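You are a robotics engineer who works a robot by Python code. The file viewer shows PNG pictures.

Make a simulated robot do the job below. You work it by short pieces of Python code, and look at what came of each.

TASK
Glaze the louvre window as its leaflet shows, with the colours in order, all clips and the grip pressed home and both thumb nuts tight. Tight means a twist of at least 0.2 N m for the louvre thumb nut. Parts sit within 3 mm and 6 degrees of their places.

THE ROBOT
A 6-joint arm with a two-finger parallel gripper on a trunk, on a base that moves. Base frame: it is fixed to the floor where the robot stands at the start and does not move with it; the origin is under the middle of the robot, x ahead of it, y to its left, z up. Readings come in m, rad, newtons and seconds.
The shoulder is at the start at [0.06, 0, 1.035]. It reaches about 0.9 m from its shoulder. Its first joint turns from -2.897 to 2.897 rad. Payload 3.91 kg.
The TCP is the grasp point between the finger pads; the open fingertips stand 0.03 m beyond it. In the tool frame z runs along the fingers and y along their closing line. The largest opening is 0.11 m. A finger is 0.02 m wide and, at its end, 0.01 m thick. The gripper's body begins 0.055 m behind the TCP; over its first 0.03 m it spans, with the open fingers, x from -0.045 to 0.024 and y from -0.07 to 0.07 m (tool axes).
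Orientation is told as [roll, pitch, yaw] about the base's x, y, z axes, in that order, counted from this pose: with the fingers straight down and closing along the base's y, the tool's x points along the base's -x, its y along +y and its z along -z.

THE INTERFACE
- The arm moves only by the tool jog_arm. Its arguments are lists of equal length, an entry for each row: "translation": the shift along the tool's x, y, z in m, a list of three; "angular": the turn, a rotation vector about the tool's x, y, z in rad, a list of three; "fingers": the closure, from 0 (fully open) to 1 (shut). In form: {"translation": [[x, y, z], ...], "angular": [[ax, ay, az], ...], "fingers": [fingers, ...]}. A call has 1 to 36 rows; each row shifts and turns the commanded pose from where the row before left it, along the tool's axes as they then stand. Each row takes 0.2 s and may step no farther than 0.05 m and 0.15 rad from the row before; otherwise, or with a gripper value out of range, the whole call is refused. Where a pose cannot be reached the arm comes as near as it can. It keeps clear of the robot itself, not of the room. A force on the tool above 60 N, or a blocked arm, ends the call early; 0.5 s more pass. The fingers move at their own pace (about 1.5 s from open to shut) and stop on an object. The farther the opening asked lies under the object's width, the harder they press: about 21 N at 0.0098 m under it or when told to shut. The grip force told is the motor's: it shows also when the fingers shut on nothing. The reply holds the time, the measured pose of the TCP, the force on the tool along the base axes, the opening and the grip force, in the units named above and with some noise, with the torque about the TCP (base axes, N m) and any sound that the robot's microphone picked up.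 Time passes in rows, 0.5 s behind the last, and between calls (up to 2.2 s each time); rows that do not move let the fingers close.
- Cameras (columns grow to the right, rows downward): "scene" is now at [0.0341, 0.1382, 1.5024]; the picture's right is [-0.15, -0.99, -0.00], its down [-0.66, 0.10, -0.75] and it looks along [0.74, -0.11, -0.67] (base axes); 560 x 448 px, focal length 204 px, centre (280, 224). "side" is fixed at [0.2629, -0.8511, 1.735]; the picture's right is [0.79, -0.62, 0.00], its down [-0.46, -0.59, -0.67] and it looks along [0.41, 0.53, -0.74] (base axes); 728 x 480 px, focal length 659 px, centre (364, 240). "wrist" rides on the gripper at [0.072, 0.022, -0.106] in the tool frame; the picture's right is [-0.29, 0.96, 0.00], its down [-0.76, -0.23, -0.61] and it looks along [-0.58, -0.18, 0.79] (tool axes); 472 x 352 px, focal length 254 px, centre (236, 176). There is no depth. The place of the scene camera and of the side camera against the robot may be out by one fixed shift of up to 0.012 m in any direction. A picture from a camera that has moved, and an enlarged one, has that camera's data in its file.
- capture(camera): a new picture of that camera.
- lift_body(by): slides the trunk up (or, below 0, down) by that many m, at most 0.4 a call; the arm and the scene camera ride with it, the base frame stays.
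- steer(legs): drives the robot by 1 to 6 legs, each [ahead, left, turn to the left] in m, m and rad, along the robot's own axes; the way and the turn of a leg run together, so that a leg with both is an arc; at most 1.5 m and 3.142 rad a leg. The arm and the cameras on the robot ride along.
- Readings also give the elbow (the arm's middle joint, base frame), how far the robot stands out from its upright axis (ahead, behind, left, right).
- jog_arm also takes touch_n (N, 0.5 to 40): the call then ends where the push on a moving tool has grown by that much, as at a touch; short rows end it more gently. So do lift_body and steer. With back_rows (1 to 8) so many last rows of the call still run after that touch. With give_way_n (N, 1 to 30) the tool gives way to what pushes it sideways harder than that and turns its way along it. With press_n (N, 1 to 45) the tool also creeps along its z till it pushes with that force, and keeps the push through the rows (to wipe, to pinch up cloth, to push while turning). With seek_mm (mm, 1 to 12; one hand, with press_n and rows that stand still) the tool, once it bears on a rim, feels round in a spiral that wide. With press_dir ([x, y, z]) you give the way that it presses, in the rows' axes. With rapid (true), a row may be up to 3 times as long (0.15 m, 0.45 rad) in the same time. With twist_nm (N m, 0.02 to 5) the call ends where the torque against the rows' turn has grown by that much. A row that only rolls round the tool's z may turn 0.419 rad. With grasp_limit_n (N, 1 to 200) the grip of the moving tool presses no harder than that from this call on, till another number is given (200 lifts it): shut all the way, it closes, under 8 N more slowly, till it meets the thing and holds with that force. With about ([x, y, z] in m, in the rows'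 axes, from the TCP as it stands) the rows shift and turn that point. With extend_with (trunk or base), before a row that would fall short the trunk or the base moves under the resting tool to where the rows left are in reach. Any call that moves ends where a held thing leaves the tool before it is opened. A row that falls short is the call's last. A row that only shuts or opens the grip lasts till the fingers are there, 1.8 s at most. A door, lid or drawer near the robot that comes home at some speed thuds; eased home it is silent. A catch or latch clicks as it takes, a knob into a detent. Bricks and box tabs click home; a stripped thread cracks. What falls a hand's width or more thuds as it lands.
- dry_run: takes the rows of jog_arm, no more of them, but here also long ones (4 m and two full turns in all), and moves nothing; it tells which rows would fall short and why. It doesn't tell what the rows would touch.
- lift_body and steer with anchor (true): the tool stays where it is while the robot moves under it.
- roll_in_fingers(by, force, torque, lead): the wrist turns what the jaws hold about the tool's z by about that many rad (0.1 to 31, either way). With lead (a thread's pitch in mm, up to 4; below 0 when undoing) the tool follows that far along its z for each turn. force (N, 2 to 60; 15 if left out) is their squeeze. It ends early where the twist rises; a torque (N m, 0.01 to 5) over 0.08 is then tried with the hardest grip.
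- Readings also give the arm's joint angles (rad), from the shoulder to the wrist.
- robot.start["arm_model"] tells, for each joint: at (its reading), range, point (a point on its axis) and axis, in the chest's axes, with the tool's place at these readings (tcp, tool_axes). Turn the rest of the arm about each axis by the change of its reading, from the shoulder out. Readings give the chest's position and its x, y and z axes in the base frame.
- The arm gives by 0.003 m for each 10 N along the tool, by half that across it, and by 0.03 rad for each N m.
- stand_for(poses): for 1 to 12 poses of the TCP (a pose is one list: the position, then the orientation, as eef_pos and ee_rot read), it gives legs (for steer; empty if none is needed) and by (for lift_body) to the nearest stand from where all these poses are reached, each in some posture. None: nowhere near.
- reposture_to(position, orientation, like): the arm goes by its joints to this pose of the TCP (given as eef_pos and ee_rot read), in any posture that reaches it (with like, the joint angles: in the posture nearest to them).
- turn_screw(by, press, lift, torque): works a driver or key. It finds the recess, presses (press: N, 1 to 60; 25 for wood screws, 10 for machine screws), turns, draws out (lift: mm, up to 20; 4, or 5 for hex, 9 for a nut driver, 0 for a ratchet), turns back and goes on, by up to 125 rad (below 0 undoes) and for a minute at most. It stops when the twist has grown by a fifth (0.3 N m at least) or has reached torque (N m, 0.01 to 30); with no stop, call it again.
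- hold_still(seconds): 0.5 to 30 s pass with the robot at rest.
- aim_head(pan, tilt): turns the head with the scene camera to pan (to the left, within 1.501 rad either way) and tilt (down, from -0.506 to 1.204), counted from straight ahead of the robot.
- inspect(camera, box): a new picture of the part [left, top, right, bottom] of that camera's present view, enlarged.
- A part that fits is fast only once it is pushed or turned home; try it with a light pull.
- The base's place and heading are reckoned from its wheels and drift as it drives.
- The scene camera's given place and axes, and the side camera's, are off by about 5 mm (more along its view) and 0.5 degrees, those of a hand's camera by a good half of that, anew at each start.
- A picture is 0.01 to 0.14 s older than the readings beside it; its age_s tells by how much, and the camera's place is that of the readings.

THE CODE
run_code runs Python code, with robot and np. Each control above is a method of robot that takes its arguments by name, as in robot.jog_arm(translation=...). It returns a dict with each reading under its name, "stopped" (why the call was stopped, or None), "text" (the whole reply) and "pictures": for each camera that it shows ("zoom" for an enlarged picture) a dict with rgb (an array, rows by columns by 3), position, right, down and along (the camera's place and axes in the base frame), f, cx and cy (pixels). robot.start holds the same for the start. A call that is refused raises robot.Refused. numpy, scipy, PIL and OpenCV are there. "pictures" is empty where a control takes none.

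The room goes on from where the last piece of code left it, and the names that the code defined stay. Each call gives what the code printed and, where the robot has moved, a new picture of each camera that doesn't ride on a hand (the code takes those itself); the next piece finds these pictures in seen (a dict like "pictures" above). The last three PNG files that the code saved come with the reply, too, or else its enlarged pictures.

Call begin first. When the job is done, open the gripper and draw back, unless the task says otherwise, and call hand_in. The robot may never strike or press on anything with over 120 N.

Request:
begin()

```text
The code runs in /workdir/runs/start0.
time: 0.0
eef_pos: [0.1646, -0.3623, 1.1305]
ee_rot: [0.0, 0.002, 0.0]
ft_force: [-0.6, 0.5, 0.5]
torque: [0.01, -0.02, 0.01]
grip_width: 0.1099
grip_force: 0.1
joint angles: [1.29, 0.206, 0.0, 1.461, 0.0, 1.477, -1.29]
elbow: [0.0735, -0.0438, 1.3962]
trunk travel left (down, up): [-0.475, 0.115]
robot x, y, heading: [0.0001, 0.0016, -0.005]
stands out: [0.296, 0.296, 0.296, 0.432]
chest position: [0.0006, -0.0003, 1.035]
chest axes: [[1.0, 0.0, 0.0001], [0.0, 1.0, 0.0002], [-0.0001, -0.0002, 1.0]]
head pan, tilt: [-0.15, 0.73]
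at 0 s; pictures: scene, side
```

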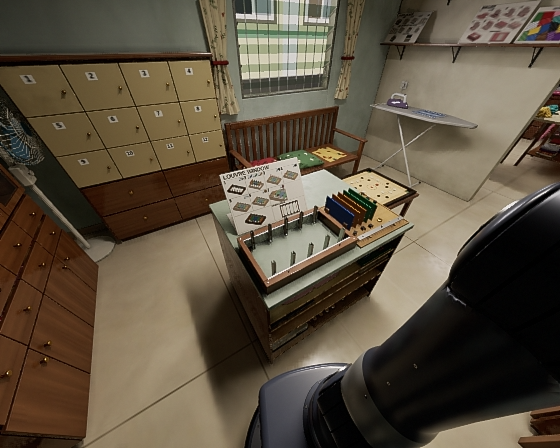

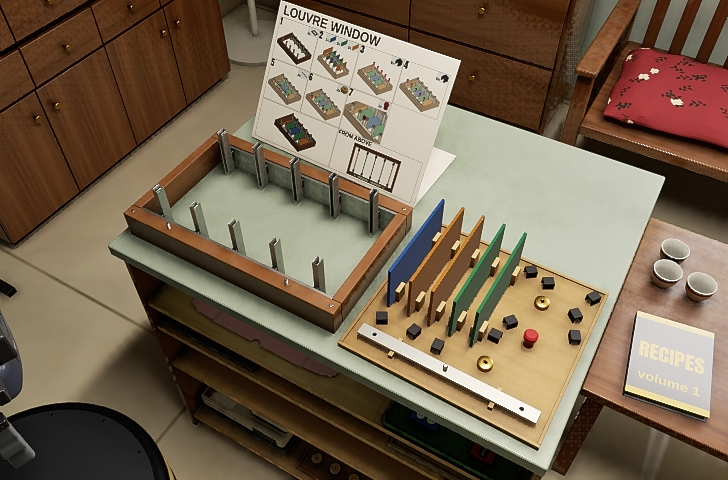

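```python
from PIL import Image
import json
print(robot.start.keys())
print(robot.start['arm_model'])
r=robot.inspect(camera='side',box=[245,0,470,210])
z=r['pictures']['zoom']; print(z['rgb'].shape,{k:v for k,v in z.items() if k!='rgb'})
Image.fromarray(z['rgb']).save('a.png')
r=robot.inspect(camera='side',box=[110,110,420,340])
Image.fromarray(r['pictures']['zoom']['rgb']).save('b.png')
r=robot.inspect(camera='side',box=[330,190,620,460])
Image.fromarray(r['pictures']['zoom']['rgb']).save('c.png')
```

```text
dict_keys(['stopped', 'text', 'time', 'eef_pos', 'ee_rot', 'ft_force', 'torque', 'grip_width', 'grip_force', 'joint angles', 'elbow', 'trunk travel left (down, up)', 'robot x, y, heading', 'stands out', 'chest position', 'chest axes', 'head pan, tilt', 'pictures', 'arm_model'])
{'at': [1.28927, 0.20525, 0.0, 1.46049, 0.0, 1.47568, -1.28927], 'range': [[-2.86234, 2.86234], [-1.46608, 2.05949], [0.0, 0.0], [0.03491, 2.6529], [-2.86234, 2.86234], [-2.00713, 2.00713], [-3.00197, 3.00197]], 'point': [[0.0601, 0.0002, -0.1655], [0.0601, 0.0002, 0.0002], [0.0663, -0.0212, 0.1071], [0.0726, -0.0428, 0.3626], [0.1015, -0.1429, 0.3226], [0.1647, -0.3614, 0.301], [0.1647, -0.3614, 0.231]], 'axis': [[-0.0001, -0.0002, -1.0], [0.9607, 0.2777, -0.0001], [0.0, 0.0, 0.0], [0.9607, 0.2777, -0.0001], [0.2765, -0.9563, -0.0946], [0.9607, 0.2777, -0.0002], [-0.0001, -0.0003, -1.0]], 'slides': [False, False, False, False, False, False, False], 'tcp': [0.1647, -0.3615, 0.096], 'tool_axes': [[-1.0, 0.0, 0.0001], [0.0, 1.0, -0.0003], [-0.0001, -0.0003, -1.0]]}
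(480, 728, 3) {'position': array([ 0.2629, -0.8511,  1.735 ]), 'right': array([ 0.7881, -0.6156,  0.    ]), 'down': array([-0.4573, -0.5854, -0.6694]), 'along': array([ 0.4121,  0.5276, -0.7429]), 'f': 1507.2, 'cx': 378.9, 'cy': 548.6, 'age_s': 0.052}
at 0 s; pictures: a.png, b.png, c.png
```

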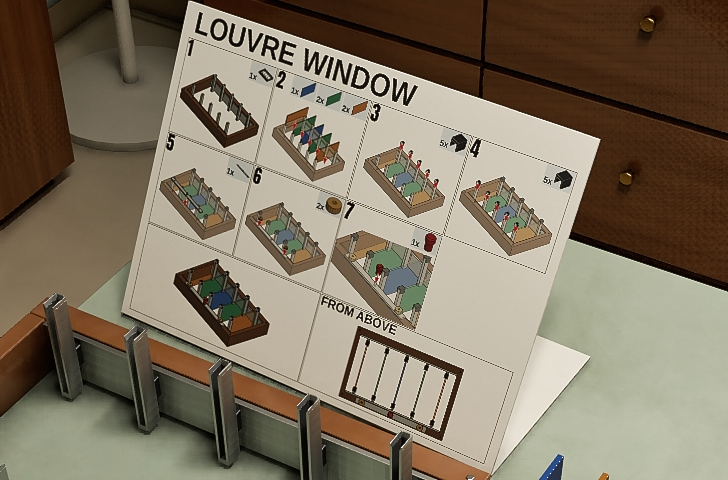

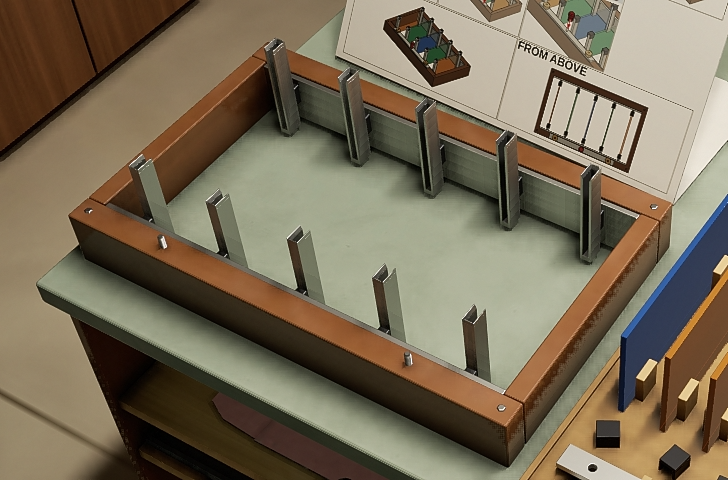

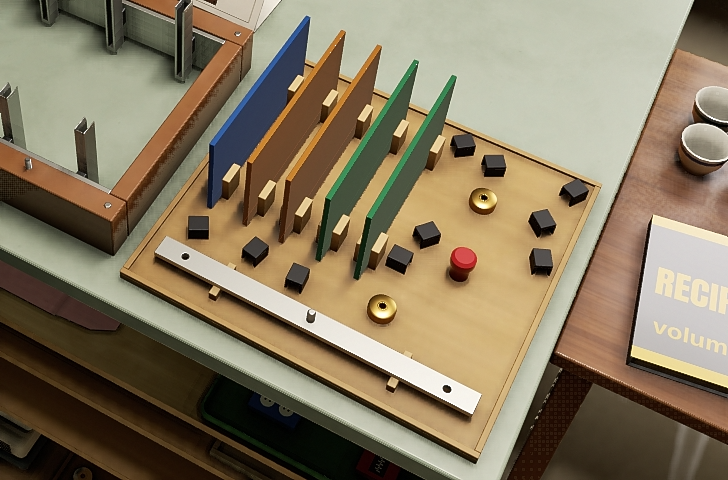

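```python
def zoom(cam,box,name):
    r=robot.inspect(camera=cam,box=box)
    z=r['pictures']['zoom']
    Image.fromarray(z['rgb']).save(name)
    return z
zoom('side',[270,12,370,88],'a.png')
zoom('side',[345,38,455,118],'b.png')
zoom('side',[255,65,395,157],'c.png')
```

```text
at 0 s; pictures: a.png, b.png, c.png
```

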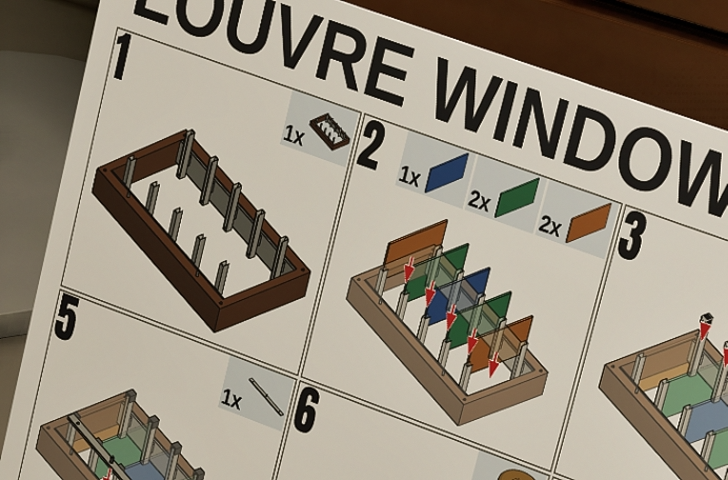

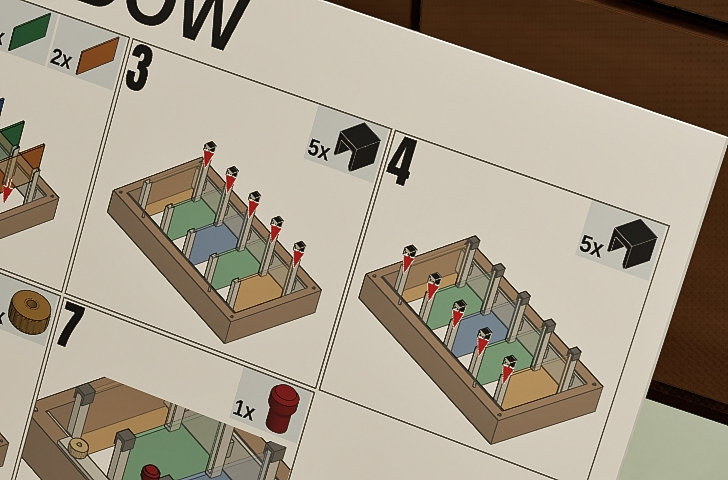

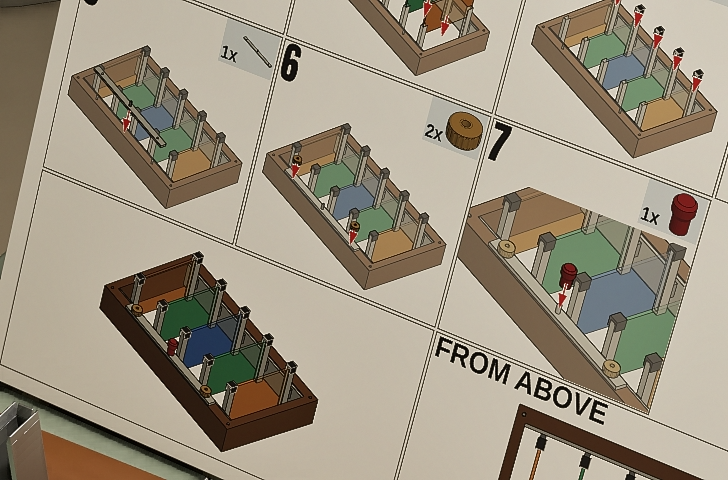

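```python
zoom('side',[325,125,430,205],'a.png')
zoom('side',[260,100,335,160],'b.png')
zoom('side',[335,88,405,148],'c.png')
```

```text
at 0 s; pictures: a.png, b.png, c.png
```

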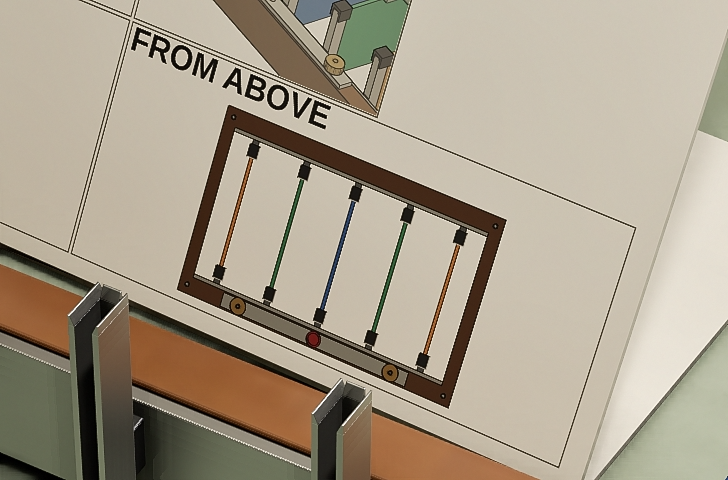

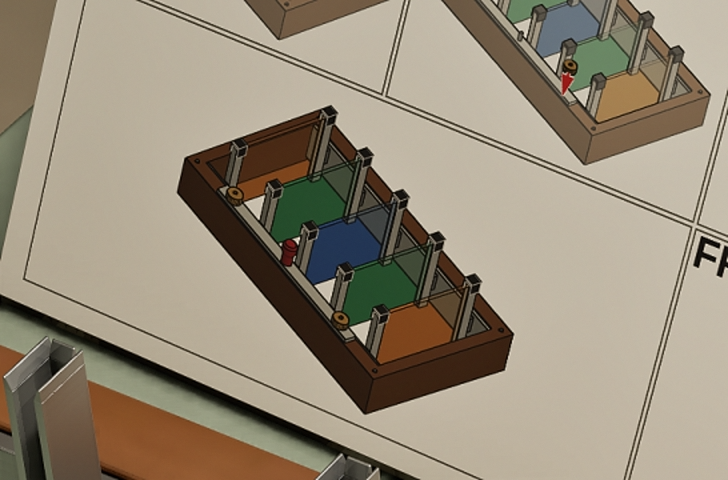

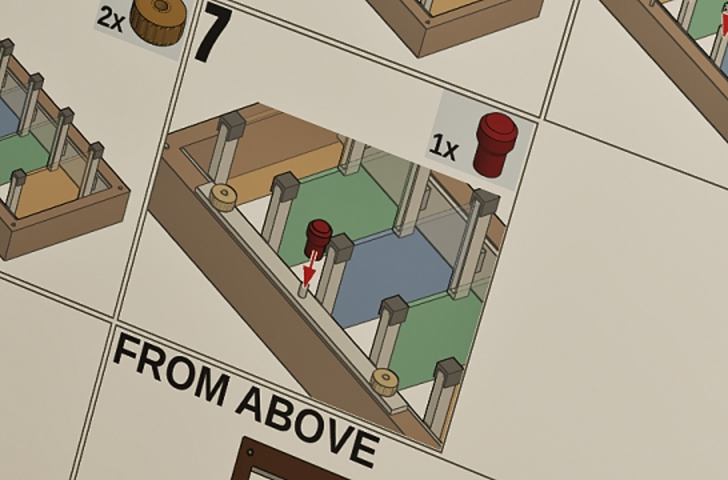

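```python
zoom('side',[490,255,610,355],'a.png')
zoom('side',[350,280,490,380],'b.png')
zoom('side',[260,225,350,315],'c.png')
```

```text
at 0 s; pictures: a.png, b.png, c.png
```

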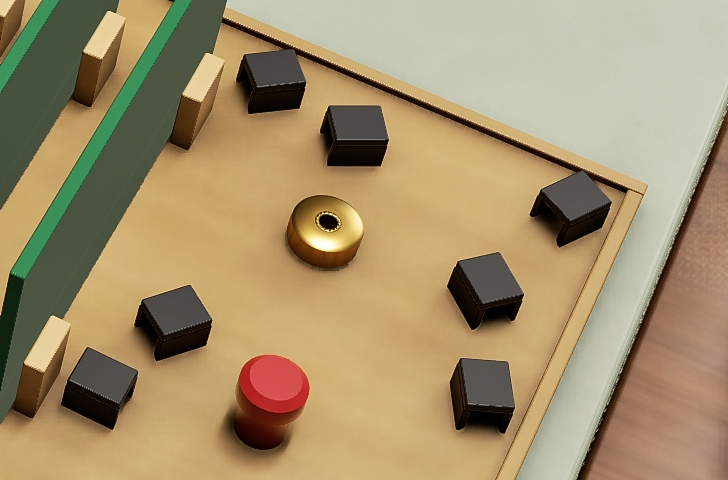

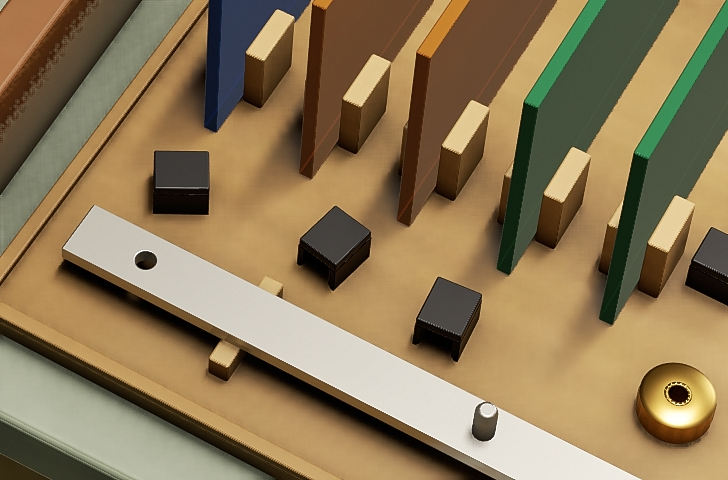

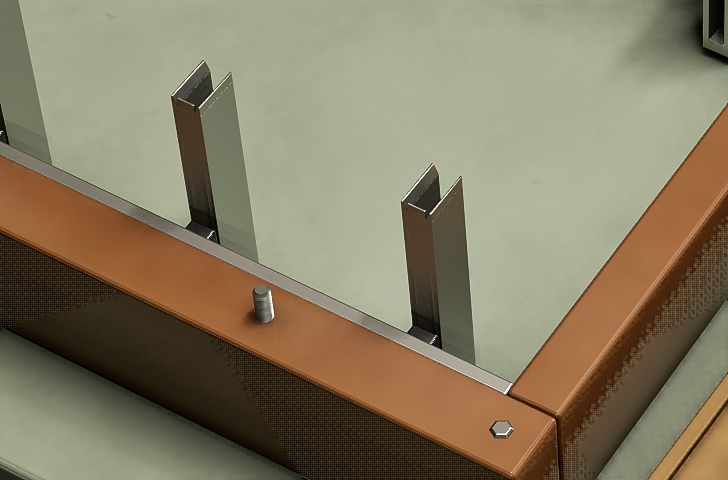

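```python
zs=zoom('scene',[205,150,425,320],'a.png')
print({k:v for k,v in zs.items() if k!='rgb'}, zs['rgb'].shape)
zoom('scene',[230,200,365,300],'b.png')
zoom('scene',[315,180,415,260],'c.png')
```

```text
{'position': array([0.0341, 0.1382, 1.5024]), 'right': array([-1.501e-01, -9.887e-01, -2.000e-04]), 'down': array([-0.6593,  0.1003, -0.7452]), 'along': array([ 0.7367, -0.1117, -0.6669]), 'f': 518.8, 'cx': 190.9, 'cy': 196.0, 'age_s': 0.025} (448, 560, 3)
at 0 s; pictures: a.png, b.png, c.png
```

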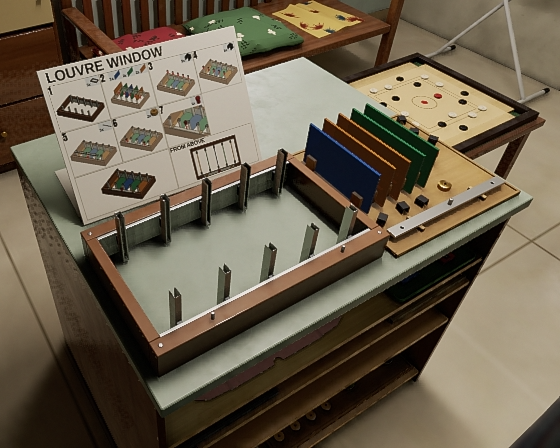

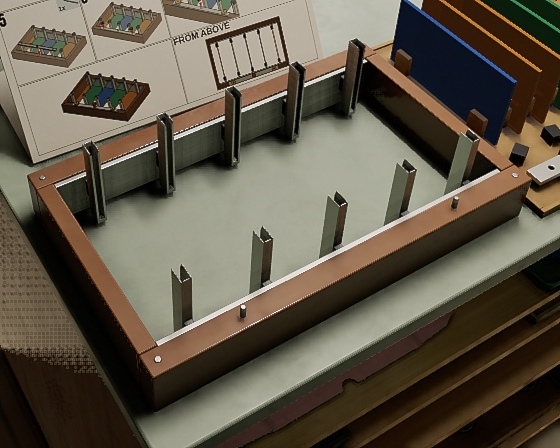

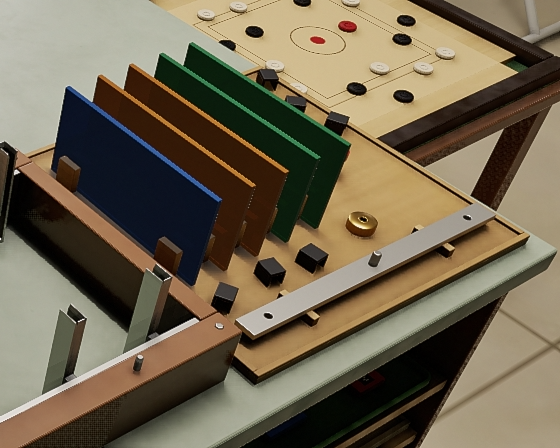

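```python
def ray(p,u,v):
    d=np.array(p['along'])+np.array(p['right'])*(u-p['cx'])/p['f']+np.array(p['down'])*(v-p['cy'])/p['f']
    return np.array(p['position']),d/np.linalg.norm(d)
def tri(*obs):
    A=np.zeros((3,3));b=np.zeros(3)
    rs=[ray(*o) for o in obs]
    for o,d in rs:
        M=np.eye(3)-np.outer(d,d);A+=M;b+=M@o
    x=np.linalg.solve(A,b)
    return x,[float(np.linalg.norm(np.cross(x-o,d))) for o,d in rs]
def proj(p,x):
    d=np.array(x)-np.array(p['position'])
    zz=d@np.array(p['along'])
    return np.array([p['cx']+p['f']*(d@np.array(p['right']))/zz,p['cy']+p['f']*(d@np.array(p['down']))/zz])
def onz(p,u,v,z):
    o,d=ray(p,u,v);return o+d*(z-o[2])/d[2]
np.set_printoptions(precision=4,suppress=True,linewidth=160)
S1=zoom('side',[110,110,420,340],'x.png');S2=zoom('side',[330,190,620,460],'x.png')
C1=zoom('scene',[230,200,365,300],'x.png');C2=zoom('scene',[315,180,415,260],'x.png')
for n,a,b in [('screw NL',(S1,88,211),(C1,157.5,359)),('screw NR',(S1,501,408),(C1,515,175.5)),('screw FR',(S1,654,207),(C1,370,52)),
 ('studL top',(S1,161,238),(C1,243,307)),('studR top',(S1,407,354),(C1,455.5,198)),
 ('near1',(S1,141,161),(C1,181,271)),('near5',(S1,474,311),(C1,468,134)),('far1',(S1,275,44),(C1,93,145)),('far5',(S1,590,171),(C1,356,43)),
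 ('barhole L',(S2,185,257),(C2,268,316)),('barhole R',(S2,446.5,389),(C2,467,217)),('barpin',(S2,311,313),(C2,375,253)),('nut',(S2,382,305),(C2,362,219)),
 ('blue top near',(S2,212,146),(C2,220,200)),('blue top far',(S2,308,17),(C2,68,88)),('green5 top near',(S2,369,217),(C2,349,143)),('green5 top far',(S2,455,76),(C2,190,43)),
 ('blue bot near',(S2,211,207),(C2,194,287)),('table corner',(S1,38,284),(zs,164,410)),('tray corner',(S2,121,272),(C2,257,374))]:
    print(n,*tri(a,b))
```

```text
screw NL [0.4584 0.12   0.8329] [0.001493719808770617, 0.001493719808770517]
screw NR [ 0.6264 -0.2938  0.8332] [0.0006471795810847163, 0.0006471795810847053]
screw FR [ 0.867  -0.1998  0.8358] [0.003545584219528727, 0.0035455842195288483]
studL top [0.4928 0.0356 0.8454] [0.0010365135270739506, 0.0010365135270740578]
studR top [ 0.5925 -0.2097  0.8465] [0.0004097797333746792, 0.00040977973337471673]
near1 [0.511  0.0907 0.8872] [0.00137115373959045, 0.0013711537395905218]
near5 [ 0.6446 -0.2353  0.887 ] [0.0005596201637648955, 0.0005596201637649154]
far1 [0.6882 0.1613 0.8875] [0.0013315246156627185, 0.0013315246156628282]
far5 [ 0.8217 -0.1634  0.8845] [0.0004957494161532424, 0.0004957494161531641]
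barhole L [ 0.6646 -0.3652  0.7957] [9.338512220912551e-05, 9.338512220911461e-05]
barhole R [ 0.7606 -0.6134  0.795 ] [0.0009319114760265372, 0.0009319114760266491]
barpin [ 0.7133 -0.4885  0.8076] [0.001255328101936307, 0.0012553281019362162]
nut [ 0.7783 -0.5167  0.7907] [0.0002999846929525089, 0.00029998469295249486]
blue top near [ 0.7264 -0.327   0.8802] [0.0002528838491248198, 0.0002528838491247238]
blue top far [ 0.9151 -0.2545  0.878 ] [0.0010929916896426453, 0.0010929916896427346]
green5 top near [ 0.7851 -0.4766  0.8806] [0.0005477514269704812, 0.000547751426970527]
green5 top far [ 0.9752 -0.405   0.877 ] [0.0003035369492114545, 0.0003035369492114254]
blue bot near [ 0.7275 -0.3271  0.779 ] [0.0022326579397095344, 0.002232657939709547]
table corner [0.3922 0.1248 0.7714] [0.0033081940484390466, 0.0033081940484389737]
tray corner [ 0.6116 -0.3341  0.7835] [0.0006373757343154458, 0.0006373757343155064]
at 0 s; pictures: x.png
```

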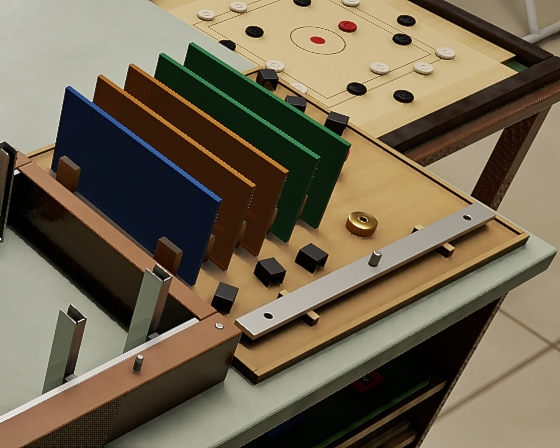

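```python
th=np.arctan2(0.6264-0.4584,0.12+0.2938);print(np.degrees(th))
eu=np.array([np.cos(th),np.sin(th),0]);ev=np.array([-np.sin(th),np.cos(th),0])
def uv(x): return np.array([x@eu,x@ev,x[2]])
for n,p in dict(tc=[0.3922,0.1248,0.77],near1=[0.511,0.0907,0.887],near5=[0.6446,-0.2353,.887],far1=[0.6882,0.1613,.887],far5=[0.8217,-0.1634,.887],bl=[0.6646,-0.3652,0.7957],br=[0.7606,-0.6134,0.795],sl=[0.4928,0.0356,0.8454],sr=[0.5925,-0.2097,0.8465],b1=[0.7264,-0.327,0.88],b2=[0.9151,-0.2545,.88],g1=[0.7851,-0.4766,.88],g2=[0.9752,-0.405,.88]).items(): print(n,uv(np.array(p)))
for u,v in [(199,222),(256,247),(298,272),(400,255),(427,231),(463,141),(494,162),(574,188),(542,219),(541,256),(483,198),(382,305),(463,257)]:
    print(u,v,uv(onz(S2,u,v,0.796)))
sd=robot.start['pictures']['side']
for u,v in [(109,248),(545,472),(664,178),(475,112),(458,60),(281,2),(416,206),(252,137)]:
    print('table',uv(onz(sd,u,v,0.772)))
print(robot.start['pictures'].keys())
r=robot.capture(camera='wrist');w=r['pictures']['wrist'];Image.fromarray(w['rgb']).save('a.png');print({k:v for k,v in w.items() if k!='rgb'})
print(r['text'])
```

```text
22.096819619605462
tc [ 0.4103 -0.0319  0.77  ]
near1 [ 0.5076 -0.1082  0.887 ]
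near5 [ 0.5087 -0.4605  0.887 ]
far1 [ 0.6983 -0.1094  0.887 ]
far5 [ 0.6999 -0.4605  0.887 ]
bl [ 0.4784 -0.5884  0.7957]
br [ 0.474  -0.8545  0.795 ]
sl [ 0.47   -0.1524  0.8454]
sr [ 0.4701 -0.4172  0.8465]
b1 [ 0.55   -0.5762  0.88  ]
b2 [ 0.7521 -0.58    0.88  ]
g1 [ 0.5482 -0.7369  0.88  ]
g2 [ 0.7512 -0.7421  0.88  ]
199 222 [ 0.5208 -0.5803  0.796 ]
256 247 [ 0.5224 -0.642   0.796 ]
298 272 [ 0.5169 -0.6893  0.796 ]
400 255 [ 0.5828 -0.7655  0.796 ]
427 231 [ 0.6219 -0.7776  0.796 ]
463 141 [ 0.7471 -0.7681  0.796 ]
494 162 [ 0.7364 -0.8053  0.796 ]
574 188 [ 0.7445 -0.8859  0.796 ]
542 219 [ 0.6915 -0.87    0.796 ]
541 256 [ 0.6489 -0.8827  0.796 ]
483 198 [ 0.6872 -0.8111  0.796 ]
382 305 [ 0.523  -0.7722  0.796 ]
463 257 [ 0.6107 -0.8185  0.796 ]
table [ 0.4102 -0.0354  0.772 ]
table [ 0.4063 -0.9214  0.772 ]
table [ 1.1523 -0.9239  0.772 ]
table [ 1.1634 -0.4793  0.772 ]
table [ 1.3454 -0.3522  0.772 ]
table [1.3641 0.2202 0.772 ]
table [ 0.8109 -0.5006  0.772 ]
table [ 0.8228 -0.0745  0.772 ]
dict_keys(['scene', 'wrist', 'side'])
{'position': array([ 0.0915, -0.3393,  1.2379]), 'right': array([ 0.289 ,  0.9574, -0.0013]), 'down': array([ 0.7598, -0.2286,  0.6086]), 'along': array([ 0.5824, -0.1768, -0.7934]), 'f': 254.4, 'cx': 236.0, 'cy': 176.0, 'age_s': 0.043}
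taken
at 0 s; pictures: a.png
```

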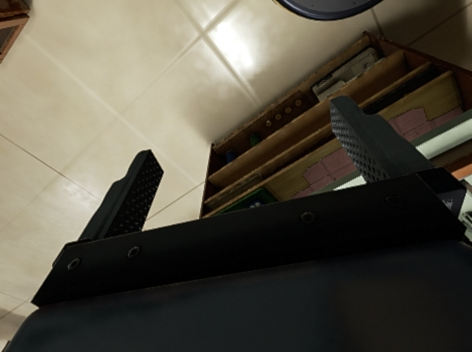

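```python
r=robot.aim_head(pan=-1.3,tilt=1.0)
r=robot.capture(camera='scene');Image.fromarray(r['pictures']['scene']['rgb']).resize((1120,896)).save('a.png')
print({k:v for k,v in r['pictures']['scene'].items() if k!='rgb'})
```

```text
{'position': array([-0.0395,  0.0772,  1.4789]), 'right': array([-0.964 , -0.2658, -0.0002]), 'down': array([-0.2236,  0.8113, -0.5402]), 'along': array([ 0.1437, -0.5207, -0.8415]), 'f': 203.8, 'cx': 280.0, 'cy': 224.0, 'age_s': 0.024}
at 2 s; pictures: scene, side, a.png
```

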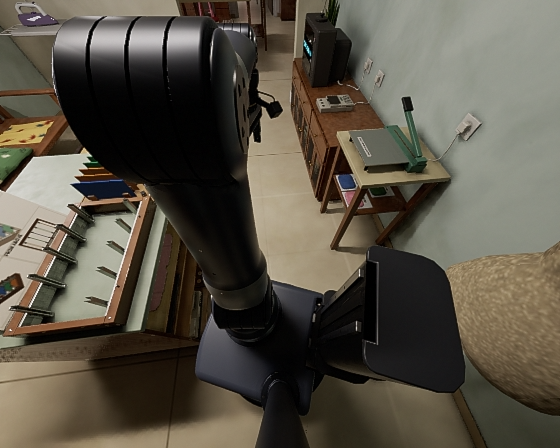

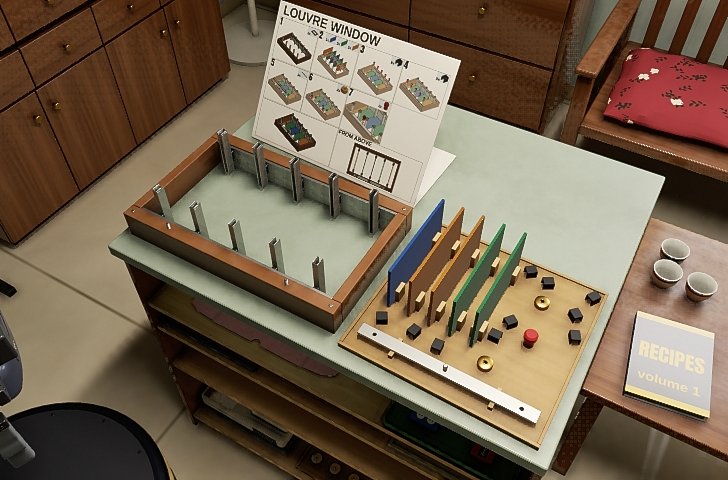

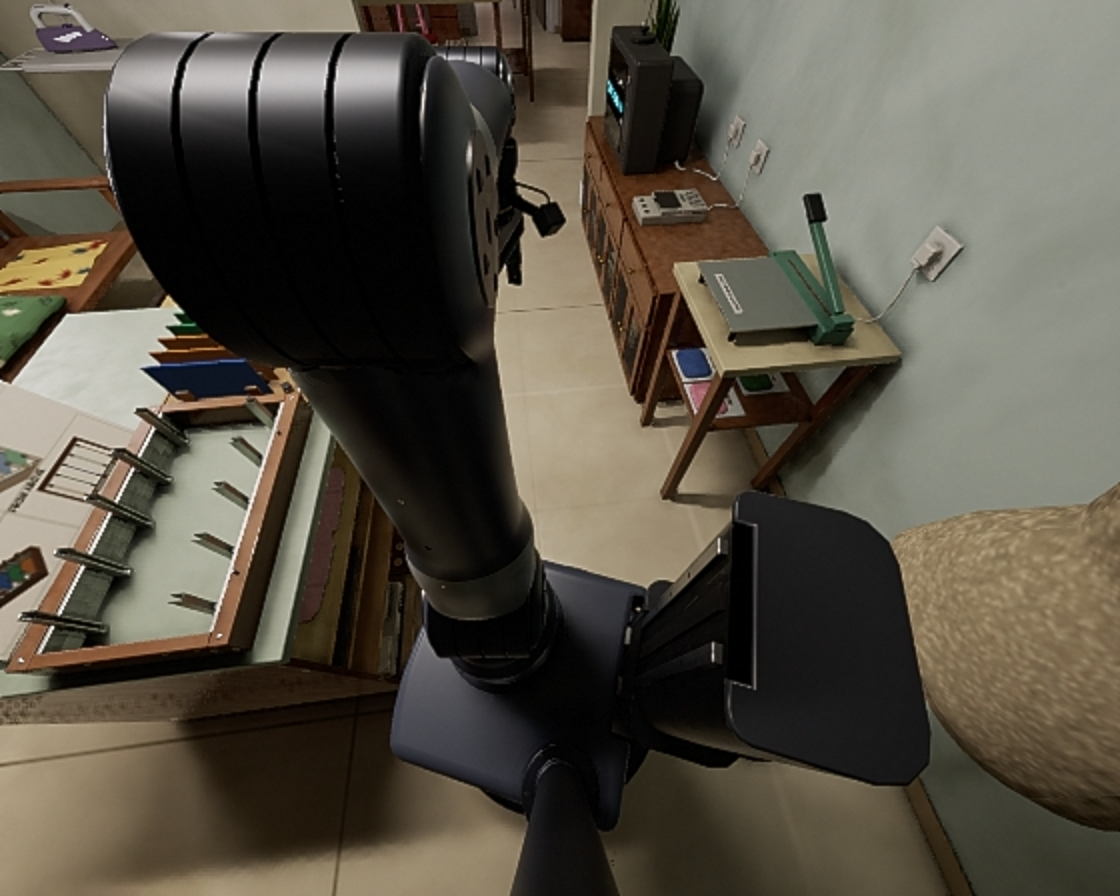

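```python
r=robot.aim_head(pan=-0.2,tilt=0.85)
r=robot.steer(legs=[[0,0,th+0.005],[0.0,-0.42,0]])
print(r['text'])
x,y,h=r['robot x, y, heading'];print(uv(np.array([x,y,0])),np.degrees(h))
```

```text
time: 7.3
eef_pos: [0.4514, -0.6534, 1.1311]
ee_rot: [0.0, 0.001, 0.397]
ft_force: [0.0, -0.5, -0.7]
torque: [0.03, -0.01, 0.0]
grip_width: 0.1099
grip_force: 0.2
joint angles: [1.29, 0.204, 0.0, 1.461, 0.0, 1.477, -1.29]
elbow: [0.244, -0.3984, 1.3955]
trunk travel left (down, up): [-0.475, 0.115]
robot x, y, heading: [0.1603, -0.3844, 0.403]
stands out: [0.296, 0.296, 0.296, 0.431]
chest position: [0.1608, -0.3843, 1.0345]
chest axes: [[0.9229, 0.3851, 0.0001], [-0.3851, 0.9229, -0.0002], [-0.0002, 0.0001, 1.0]]
head pan, tilt: [-0.201, 0.852]
[ 0.0039 -0.4165  0.    ] 23.09019914377218
at 7 s; pictures: scene, side
```

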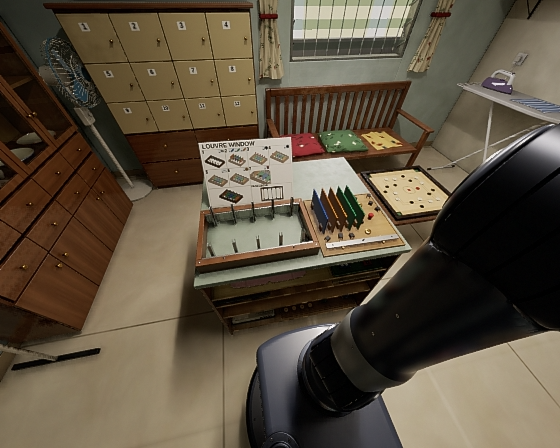

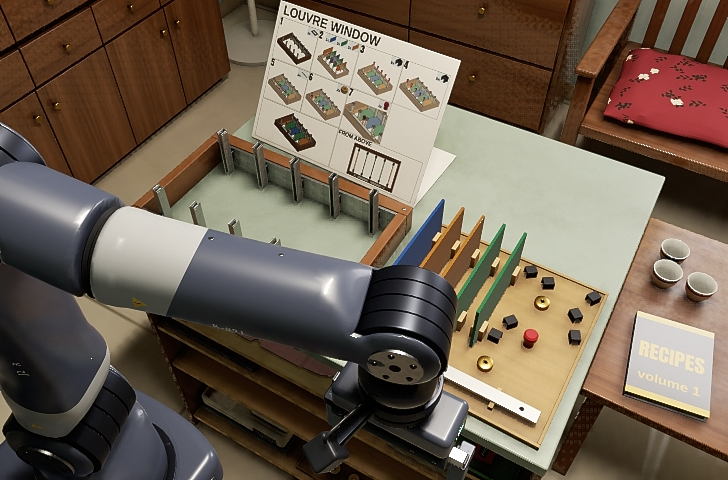

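```python
r=robot.steer(legs=[[0.08,0,0]])
print(r['text'])
from scipy.spatial.transform import Rotation as Rot
R0=np.diag([-1.,1,-1])
def Rof(rpy): return Rot.from_euler('xyz',rpy).as_matrix()@R0
def rpyof(R): return Rot.from_matrix(R@R0.T).as_euler('xyz')
def xyz(p): return eu*p[0]+ev*p[1]+np.array([0,0,p[2]])
r=robot.capture(camera='wrist');print(r.keys())
print(uv(np.array(robot.hold_still(seconds=0.5)['chest position'])))
```

```text
time: 8.7
eef_pos: [0.5258, -0.6246, 1.1301]
ee_rot: [0.0, 0.001, 0.395]
ft_force: [-0.8, -0.2, 0.7]
torque: [0.04, -0.03, 0.01]
grip_width: 0.1099
grip_force: 0.1
joint angles: [1.29, 0.204, 0.0, 1.461, 0.0, 1.477, -1.29]
elbow: [0.3163, -0.3646, 1.3966]
trunk travel left (down, up): [-0.475, 0.115]
robot x, y, heading: [0.233, -0.3537, 0.392]
stands out: [0.296, 0.296, 0.296, 0.432]
chest position: [0.2341, -0.3546, 1.0348]
chest axes: [[0.9229, 0.3851, 0.0], [-0.3851, 0.9229, 0.0002], [0.0001, -0.0002, 1.0]]
head pan, tilt: [-0.201, 0.852]
dict_keys(['stopped', 'text', 'taken', 'pictures'])
[ 0.0835 -0.4166  1.0348]
at 9 s; pictures: scene, side
```

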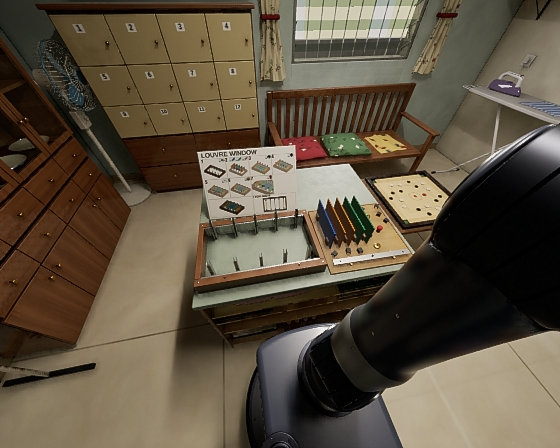

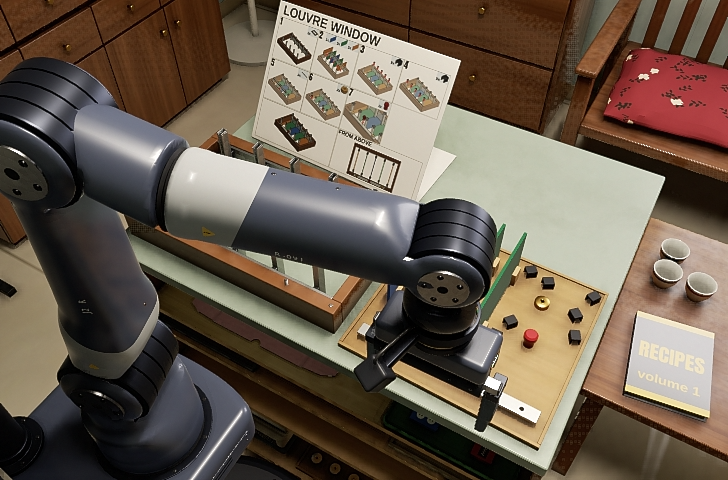

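```python
import time
t0=time.time()
L=[robot.hold_still(seconds=0.5) for i in range(8)]
print(time.time()-t0)
for k in ['eef_pos','ee_rot','ft_force','torque','joint angles','chest position','grip_width','robot x, y, heading']:
    a=np.array([l[k] for l in L]);print(k,a.mean(0),a.std(0))
print({k:v for k,v in L[0].items() if k!='text'})
t0=time.time()
P=[robot.capture(camera='wrist')['pictures']['wrist'] for i in range(5)]
print(time.time()-t0)
for p in P: print(p['position'],p['along'],p['right'])
```

```text
3.7564356327056885
eef_pos [ 0.5257 -0.6247  1.1302] [0. 0. 0.]
ee_rot [0.    0.001 0.395] [0. 0. 0.]
ft_force [0.5  0.15 0.05] [0.5025 0.5635 0.4153]
torque [ 0.0038  0.0125 -0.0025] [0.0206 0.0148 0.0217]
joint angles [ 1.29   0.204  0.     1.461  0.     1.477 -1.29 ] [0. 0. 0. 0. 0. 0. 0.]
chest position [ 0.2341 -0.3546  1.0348] [0. 0. 0.]
grip_width 0.1099 0.0
robot x, y, heading [ 0.2331 -0.3537  0.39  ] [0. 0. 0.]
{'stopped': None, 'time': 9.7, 'eef_pos': [0.5257, -0.6247, 1.1302], 'ee_rot': [0.0, 0.001, 0.395], 'ft_force': [0.6, 0.3, 0.1], 'mean force': [0.12, -0.14, 0.05], 'torque': [0.0, 0.01, -0.01], 'grip_width': 0.1099, 'grip_force': 0.0, 'joint angles': [1.29, 0.204, 0.0, 1.461, 0.0, 1.477, -1.29], 'elbow': [0.3163, -0.3646, 1.3966], 'trunk travel left (down, up)': [-0.475, 0.115], 'robot x, y, heading': [0.2331, -0.3537, 0.39], 'stands out': [0.296, 0.296, 0.296, 0.432], 'chest position': [0.2341, -0.3546, 1.0348], 'chest axes': [[0.9229, 0.3851, 0.0001], [-0.3851, 0.9229, 0.0002], [0.0, -0.0002, 1.0]], 'head pan, tilt': [-0.201, 0.852], 'pictures': {}}
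4.631138563156128
[ 0.4486 -0.6317  1.2368] [ 0.6042  0.0599 -0.7946] [-0.0996  0.995  -0.0007]
[ 0.4486 -0.6317  1.2368] [ 0.6042  0.0599 -0.7946] [-0.0996  0.995  -0.0007]
[ 0.4486 -0.6317  1.2368] [ 0.6042  0.0599 -0.7946] [-0.0996  0.995  -0.0007]
[ 0.4486 -0.6317  1.2368] [ 0.6042  0.0599 -0.7946] [-0.0996  0.995  -0.0007]
[ 0.4486 -0.6317  1.2368] [ 0.6042  0.0599 -0.7946] [-0.0996  0.995  -0.0007]
at 13 s; pictures: scene, side
```

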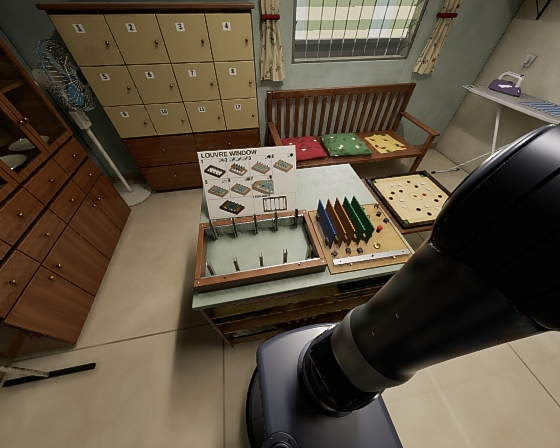

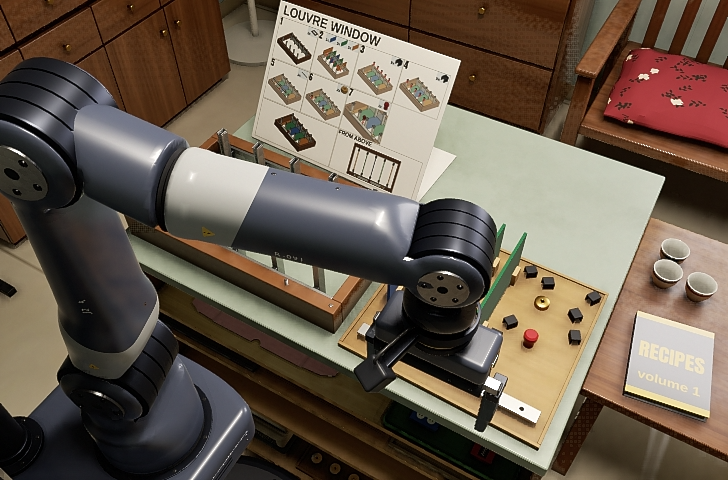

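```python
RT=np.array([eu,ev,[0,0,1]])  # base -> table
class St: pass
st=St(); st.f=0.0; st.r=L[-1]
def upd(r):
    if 'eef_pos' in r: st.r=r
    return r
def pos(): return RT@np.array(st.r['eef_pos'])
def rot(): return RT@Rof(st.r['ee_rot'])
def RR(yaw=0,pitch=0,roll=0): return Rot.from_euler('xyz',np.radians([roll,pitch,yaw])).as_matrix()@R0
def show(tag=''):
    r=st.r
    print(tag,'p',pos(),'rpy',np.round(np.degrees(rpyof(rot())),2),'F',np.round(RT@np.array(r.get('mean force',r['ft_force'])),1),'T',np.round(RT@np.array(r['torque']),2),'w',r['grip_width'],'gf',r['grip_force'],'stop',r['stopped'],{k:v for k,v in r.items() if k not in KNOWN})
KNOWN=set(L[0].keys())
def rows_to(p,R,step=0.03,astep=0.12,n=None,p0=None,Rs=None,smooth=True):
    p0=pos() if p0 is None else p0; Rs=rot() if Rs is None else Rs
    d=np.array(p)-p0; rv=Rot.from_matrix(Rs.T@R).as_rotvec()
    if n is None:
        n=int(max(1,np.ceil(np.linalg.norm(d)/step),np.ceil(np.linalg.norm(rv)/astep)))
    w=np.ones(n)
    if smooth and n>=3: w=np.r_[0.5,np.ones(n-1),0.35,0.15]
    w=w/w.sum()
    T=[];A=[];Rc=Rs
    for k in w:
        T.append((Rc.T@d*k).tolist());A.append((rv*k).tolist());Rc=Rc@Rot.from_rotvec(rv*k).as_matrix()
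    return T,A
def jog(T,A=None,f=None,**kw):
    if f is not None: st.f=f
    if A is None: A=[[0,0,0]]*len(T)
    return upd(robot.jog_arm(translation=[list(map(float,t)) for t in T],angular=[list(map(float,a)) for a in A],fingers=[float(st.f)]*len(T),**kw))
def go(p,R=None,step=0.03,astep=0.12,**kw):
    R=st.R if R is None else R; st.R=R
    T,A=rows_to(p,R,step,astep)
    for i in range(0,len(T),36):
        r=jog(T[i:i+36],A[i:i+36],**kw)
        if r['stopped']: print('STOPPED',r['stopped']);break
    return r
def fine(p,R=None,tol=0.0003,it=3,**kw):
    R=st.R if R is None else R
    for i in range(it):
        r=go(p,R,**kw)
        if r['stopped']: return r
        if np.linalg.norm(pos()-p)<tol and np.linalg.norm(Rot.from_matrix(rot().T@R).as_rotvec())<0.003: break
    return r
def still(s=0.5): return upd(robot.hold_still(seconds=s))
def toT(p):
    q=dict(p)
    for k in ['position','right','down','along']: q[k]=RT@np.array(p[k])
    q['tp']=pos();q['tR']=rot()
    return q
def cap(cam='wrist',name=None,scale=1):
    p=toT(robot.capture(camera=cam)['pictures'][cam])
    if name:
        im=Image.fromarray(p['rgb']);im.resize((im.width*scale,im.height*scale),Image.LANCZOS).save(name)
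    return p
def zm(cam,box,name=None):
    p=toT(robot.inspect(camera=cam,box=[float(b) for b in box])['pictures']['zoom'])
    if name: Image.fromarray(p['rgb']).save(name)
    return p
st.R=RR(0)
go([0.42,-0.55,1.10]);show()
go([0.55,-0.29,1.05]);show()
fine(np.array([0.55,-0.29,1.05]));show()
w=cap('wrist','a.png',2)
print(st.r['text'])
```

```text
p [ 0.4197 -0.5509  1.0993] rpy [ 0.17  0.11 -0.04] F [ 0.4 -0.3 -0.4] T [ 0.    0.01 -0.03] w 0.1099 gf 0.0 stop None {"joints allow a turn about the tool's z of": [3.316, -2.443]}
 p [ 0.5514 -0.2889  1.0509] rpy [-0.17 -0.34 -0.04] F [ 0.8 -0.5 -1. ] T [-0.01 -0.02 -0.02] w 0.1099 gf 0.0 stop None {"joints allow a turn about the tool's z of": [2.618, -3.316]}
 p [ 0.5493 -0.2931  1.0507] rpy [ 0.29 -0.23  0.02] F [0.3 0.2 0.6] T [ 0.01 -0.    0.01] w 0.1099 gf 0.1 stop None {"joints allow a turn about the tool's z of": [2.618, -3.142]}
time: 20.9
eef_pos: [0.6192, -0.0649, 1.0507]
ee_rot: [0.005, -0.004, 0.386]
ft_force: [0.2, 0.3, 0.6]
torque: [0.01, 0.0, 0.01]
grip_width: 0.1099
grip_force: 0.1
joint angles: [-0.284, 0.387, 0.0, 1.482, 0.003, 1.267, 0.293]
elbow: [0.374, -0.2613, 1.3853]
joints allow a turn about the tool's z of: [2.618, -3.142]
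trunk travel left (down, up): [-0.475, 0.115]
robot x, y, heading: [0.2331, -0.3537, 0.39]
stands out: [0.514, 0.296, 0.296, 0.296]
chest position: [0.234, -0.3541, 1.0334]
chest axes: [[0.9229, 0.3851, -0.0005], [-0.3851, 0.9229, -0.0007], [0.0002, 0.0008, 1.0]]
head pan, tilt: [-0.201, 0.852]
at 21 s; pictures: scene, side, a.png
```

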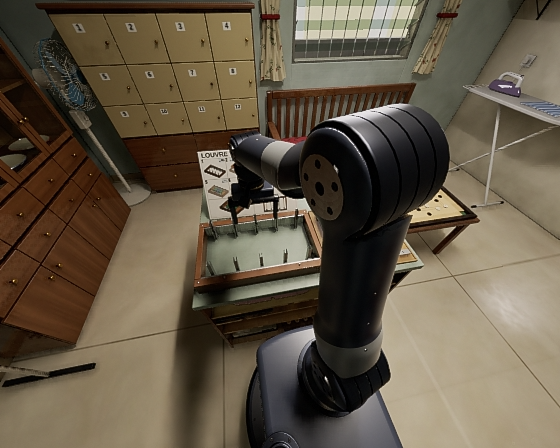

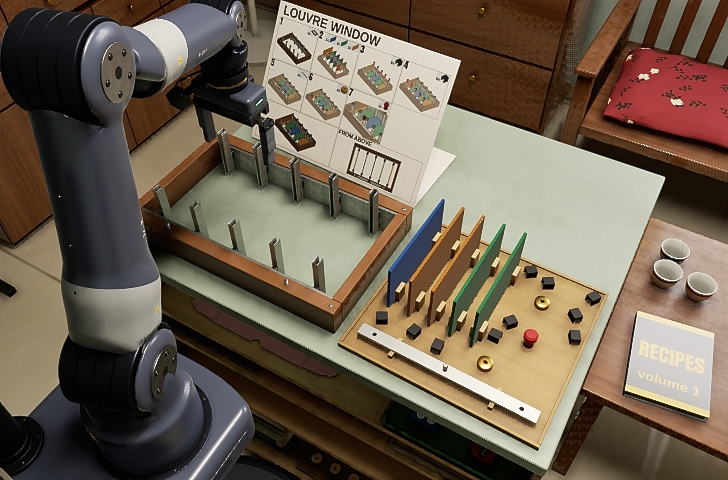

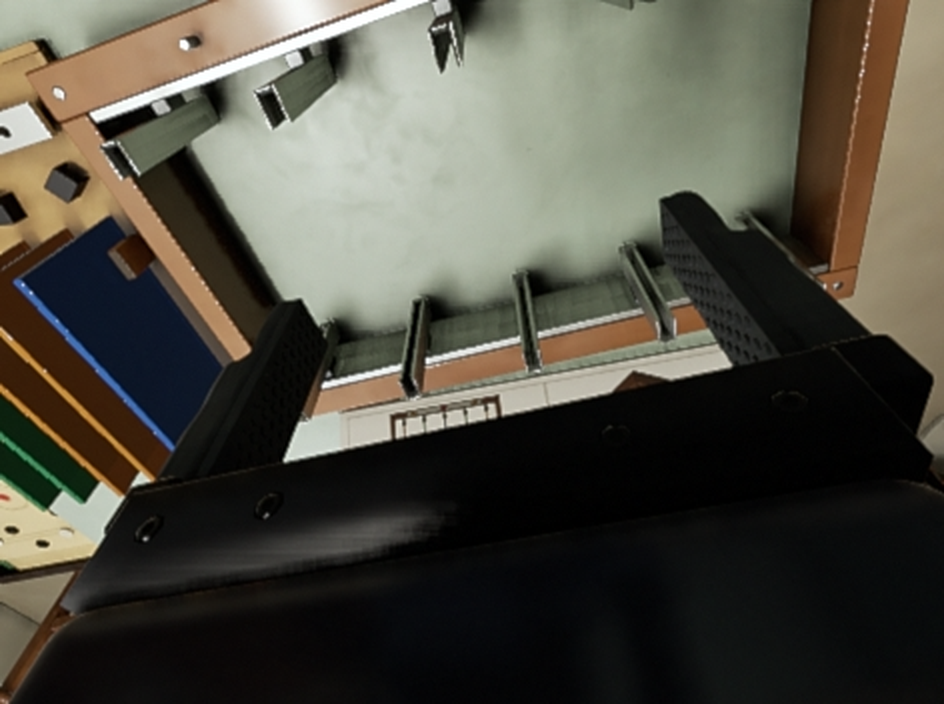

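```python
KNOWN.add("joints allow a turn about the tool's z of")
p0=pos()
def dT(d): return (rot().T@np.array(d,float))
for i in range(2):
    jog([[0,0,0]]);print('zero',(pos()-p0)*1000,np.round(np.degrees(rpyof(rot())),2))
for ax in range(3):
    for s in [1,1,1,1,-1,-1,-1,-1]:
        d=np.zeros(3);d[ax]=s*0.001
        jog([dT(d)]);print(ax,s,np.round((pos()-p0)*1000,2),np.round(np.degrees(rpyof(rot())),2),st.r['joint angles'])
```

```text
zero [0.0752 0.1853 0.    ] [ 0.29 -0.11  0.02]
zero [0.0752 0.1853 0.    ] [ 0.29 -0.11  0.02]
0 1 [0.08 0.19 0.  ] [ 0.29 -0.11  0.02] [-0.284, 0.387, 0.0, 1.482, 0.003, 1.267, 0.293]
0 1 [0.96 2.09 0.5 ] [ 0.29 -0.11  0.02] [-0.284, 0.391, 0.0, 1.475, 0.003, 1.271, 0.293]
0 1 [1.57 2.81 0.  ] [ 0.17 -0.11  0.02] [-0.286, 0.393, 0.0, 1.473, 0.003, 1.269, 0.293]
0 1 [3.87 1.56 0.  ] [ 0.29 -0.11  0.02] [-0.284, 0.394, 0.0, 1.471, 0.003, 1.269, 0.293]
0 -1 [3.87 1.56 0.  ] [ 0.29 -0.11  0.02] [-0.284, 0.394, 0.0, 1.471, 0.003, 1.269, 0.293]
0 -1 [ 1.79  1.22 -0.1 ] [ 0.29 -0.23  0.02] [-0.284, 0.393, 0.0, 1.475, 0.003, 1.269, 0.293]
0 -1 [ 1.39  2.35 -0.9 ] [ 0.29 -0.11  0.02] [-0.284, 0.391, 0.0, 1.478, 0.003, 1.265, 0.293]
0 -1 [ 0.05  1.71 -1.  ] [ 0.29 -0.11  0.02] [-0.284, 0.387, 0.0, 1.484, 0.003, 1.265, 0.293]
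1 1 [-0.67  3.4  -0.5 ] [ 0.29 -0.11  0.02] [-0.288, 0.389, 0.0, 1.48, 0.003, 1.265, 0.297]
1 1 [-0.82  3.03 -0.1 ] [ 0.29 -0.11  0.02] [-0.29, 0.391, 0.0, 1.478, 0.003, 1.267, 0.298]
1 1 [ 0.85  5.81 -0.9 ] [ 0.17 -0.11  0.02] [-0.291, 0.391, 0.0, 1.477, 0.003, 1.267, 0.3]
1 1 [0.13 6.42 0.  ] [ 0.29 -0.23  0.02] [-0.295, 0.391, 0.0, 1.478, 0.003, 1.267, 0.302]
1 -1 [ 0.09  6.33 -0.1 ] [ 0.29 -0.11  0.02] [-0.295, 0.391, 0.0, 1.478, 0.003, 1.267, 0.304]
1 -1 [-0.5   4.09 -0.8 ] [ 0.29 -0.11  0.02] [-0.29, 0.391, 0.0, 1.478, 0.003, 1.267, 0.298]
1 -1 [ 0.93  3.08 -2.3 ] [ 0.29 -0.11  0.02] [-0.286, 0.391, 0.0, 1.48, 0.003, 1.265, 0.295]
1 -1 [ 1.2   2.96 -1.8 ] [ 0.29 -0.11  0.02] [-0.286, 0.391, 0.0, 1.478, 0.003, 1.265, 0.295]
2 1 [ 0.2   2.62 -0.2 ] [ 0.29 -0.11  0.02] [-0.286, 0.389, 0.0, 1.478, 0.003, 1.267, 0.295]
2 1 [0.11 3.19 0.9 ] [ 0.29 -0.23  0.02] [-0.286, 0.386, 0.0, 1.478, 0.003, 1.271, 0.295]
2 1 [1.07 1.29 3.  ] [ 0.29 -0.11  0.02] [-0.286, 0.386, 0.0, 1.477, 0.003, 1.272, 0.295]
2 1 [1.66 1.7  3.  ] [ 0.29 -0.11  0.02] [-0.284, 0.386, 0.0, 1.473, 0.003, 1.278, 0.293]
2 -1 [0.5  3.36 3.1 ] [ 0.29 -0.23  0.02] [-0.286, 0.386, 0.0, 1.473, 0.003, 1.276, 0.295]
2 -1 [-0.48  1.49  2.9 ] [ 0.29 -0.11  0.02] [-0.284, 0.384, 0.0, 1.48, 0.003, 1.271, 0.293]
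2 -1 [1.6  0.75 0.3 ] [ 0.29 -0.11  0.02] [-0.286, 0.387, 0.0, 1.478, 0.003, 1.269, 0.293]
2 -1 [-0.2   0.84 -0.6 ] [ 0.29 -0.11  0.02] [-0.284, 0.389, 0.0, 1.48, 0.003, 1.267, 0.293]
at 33 s; pictures: scene, side
```

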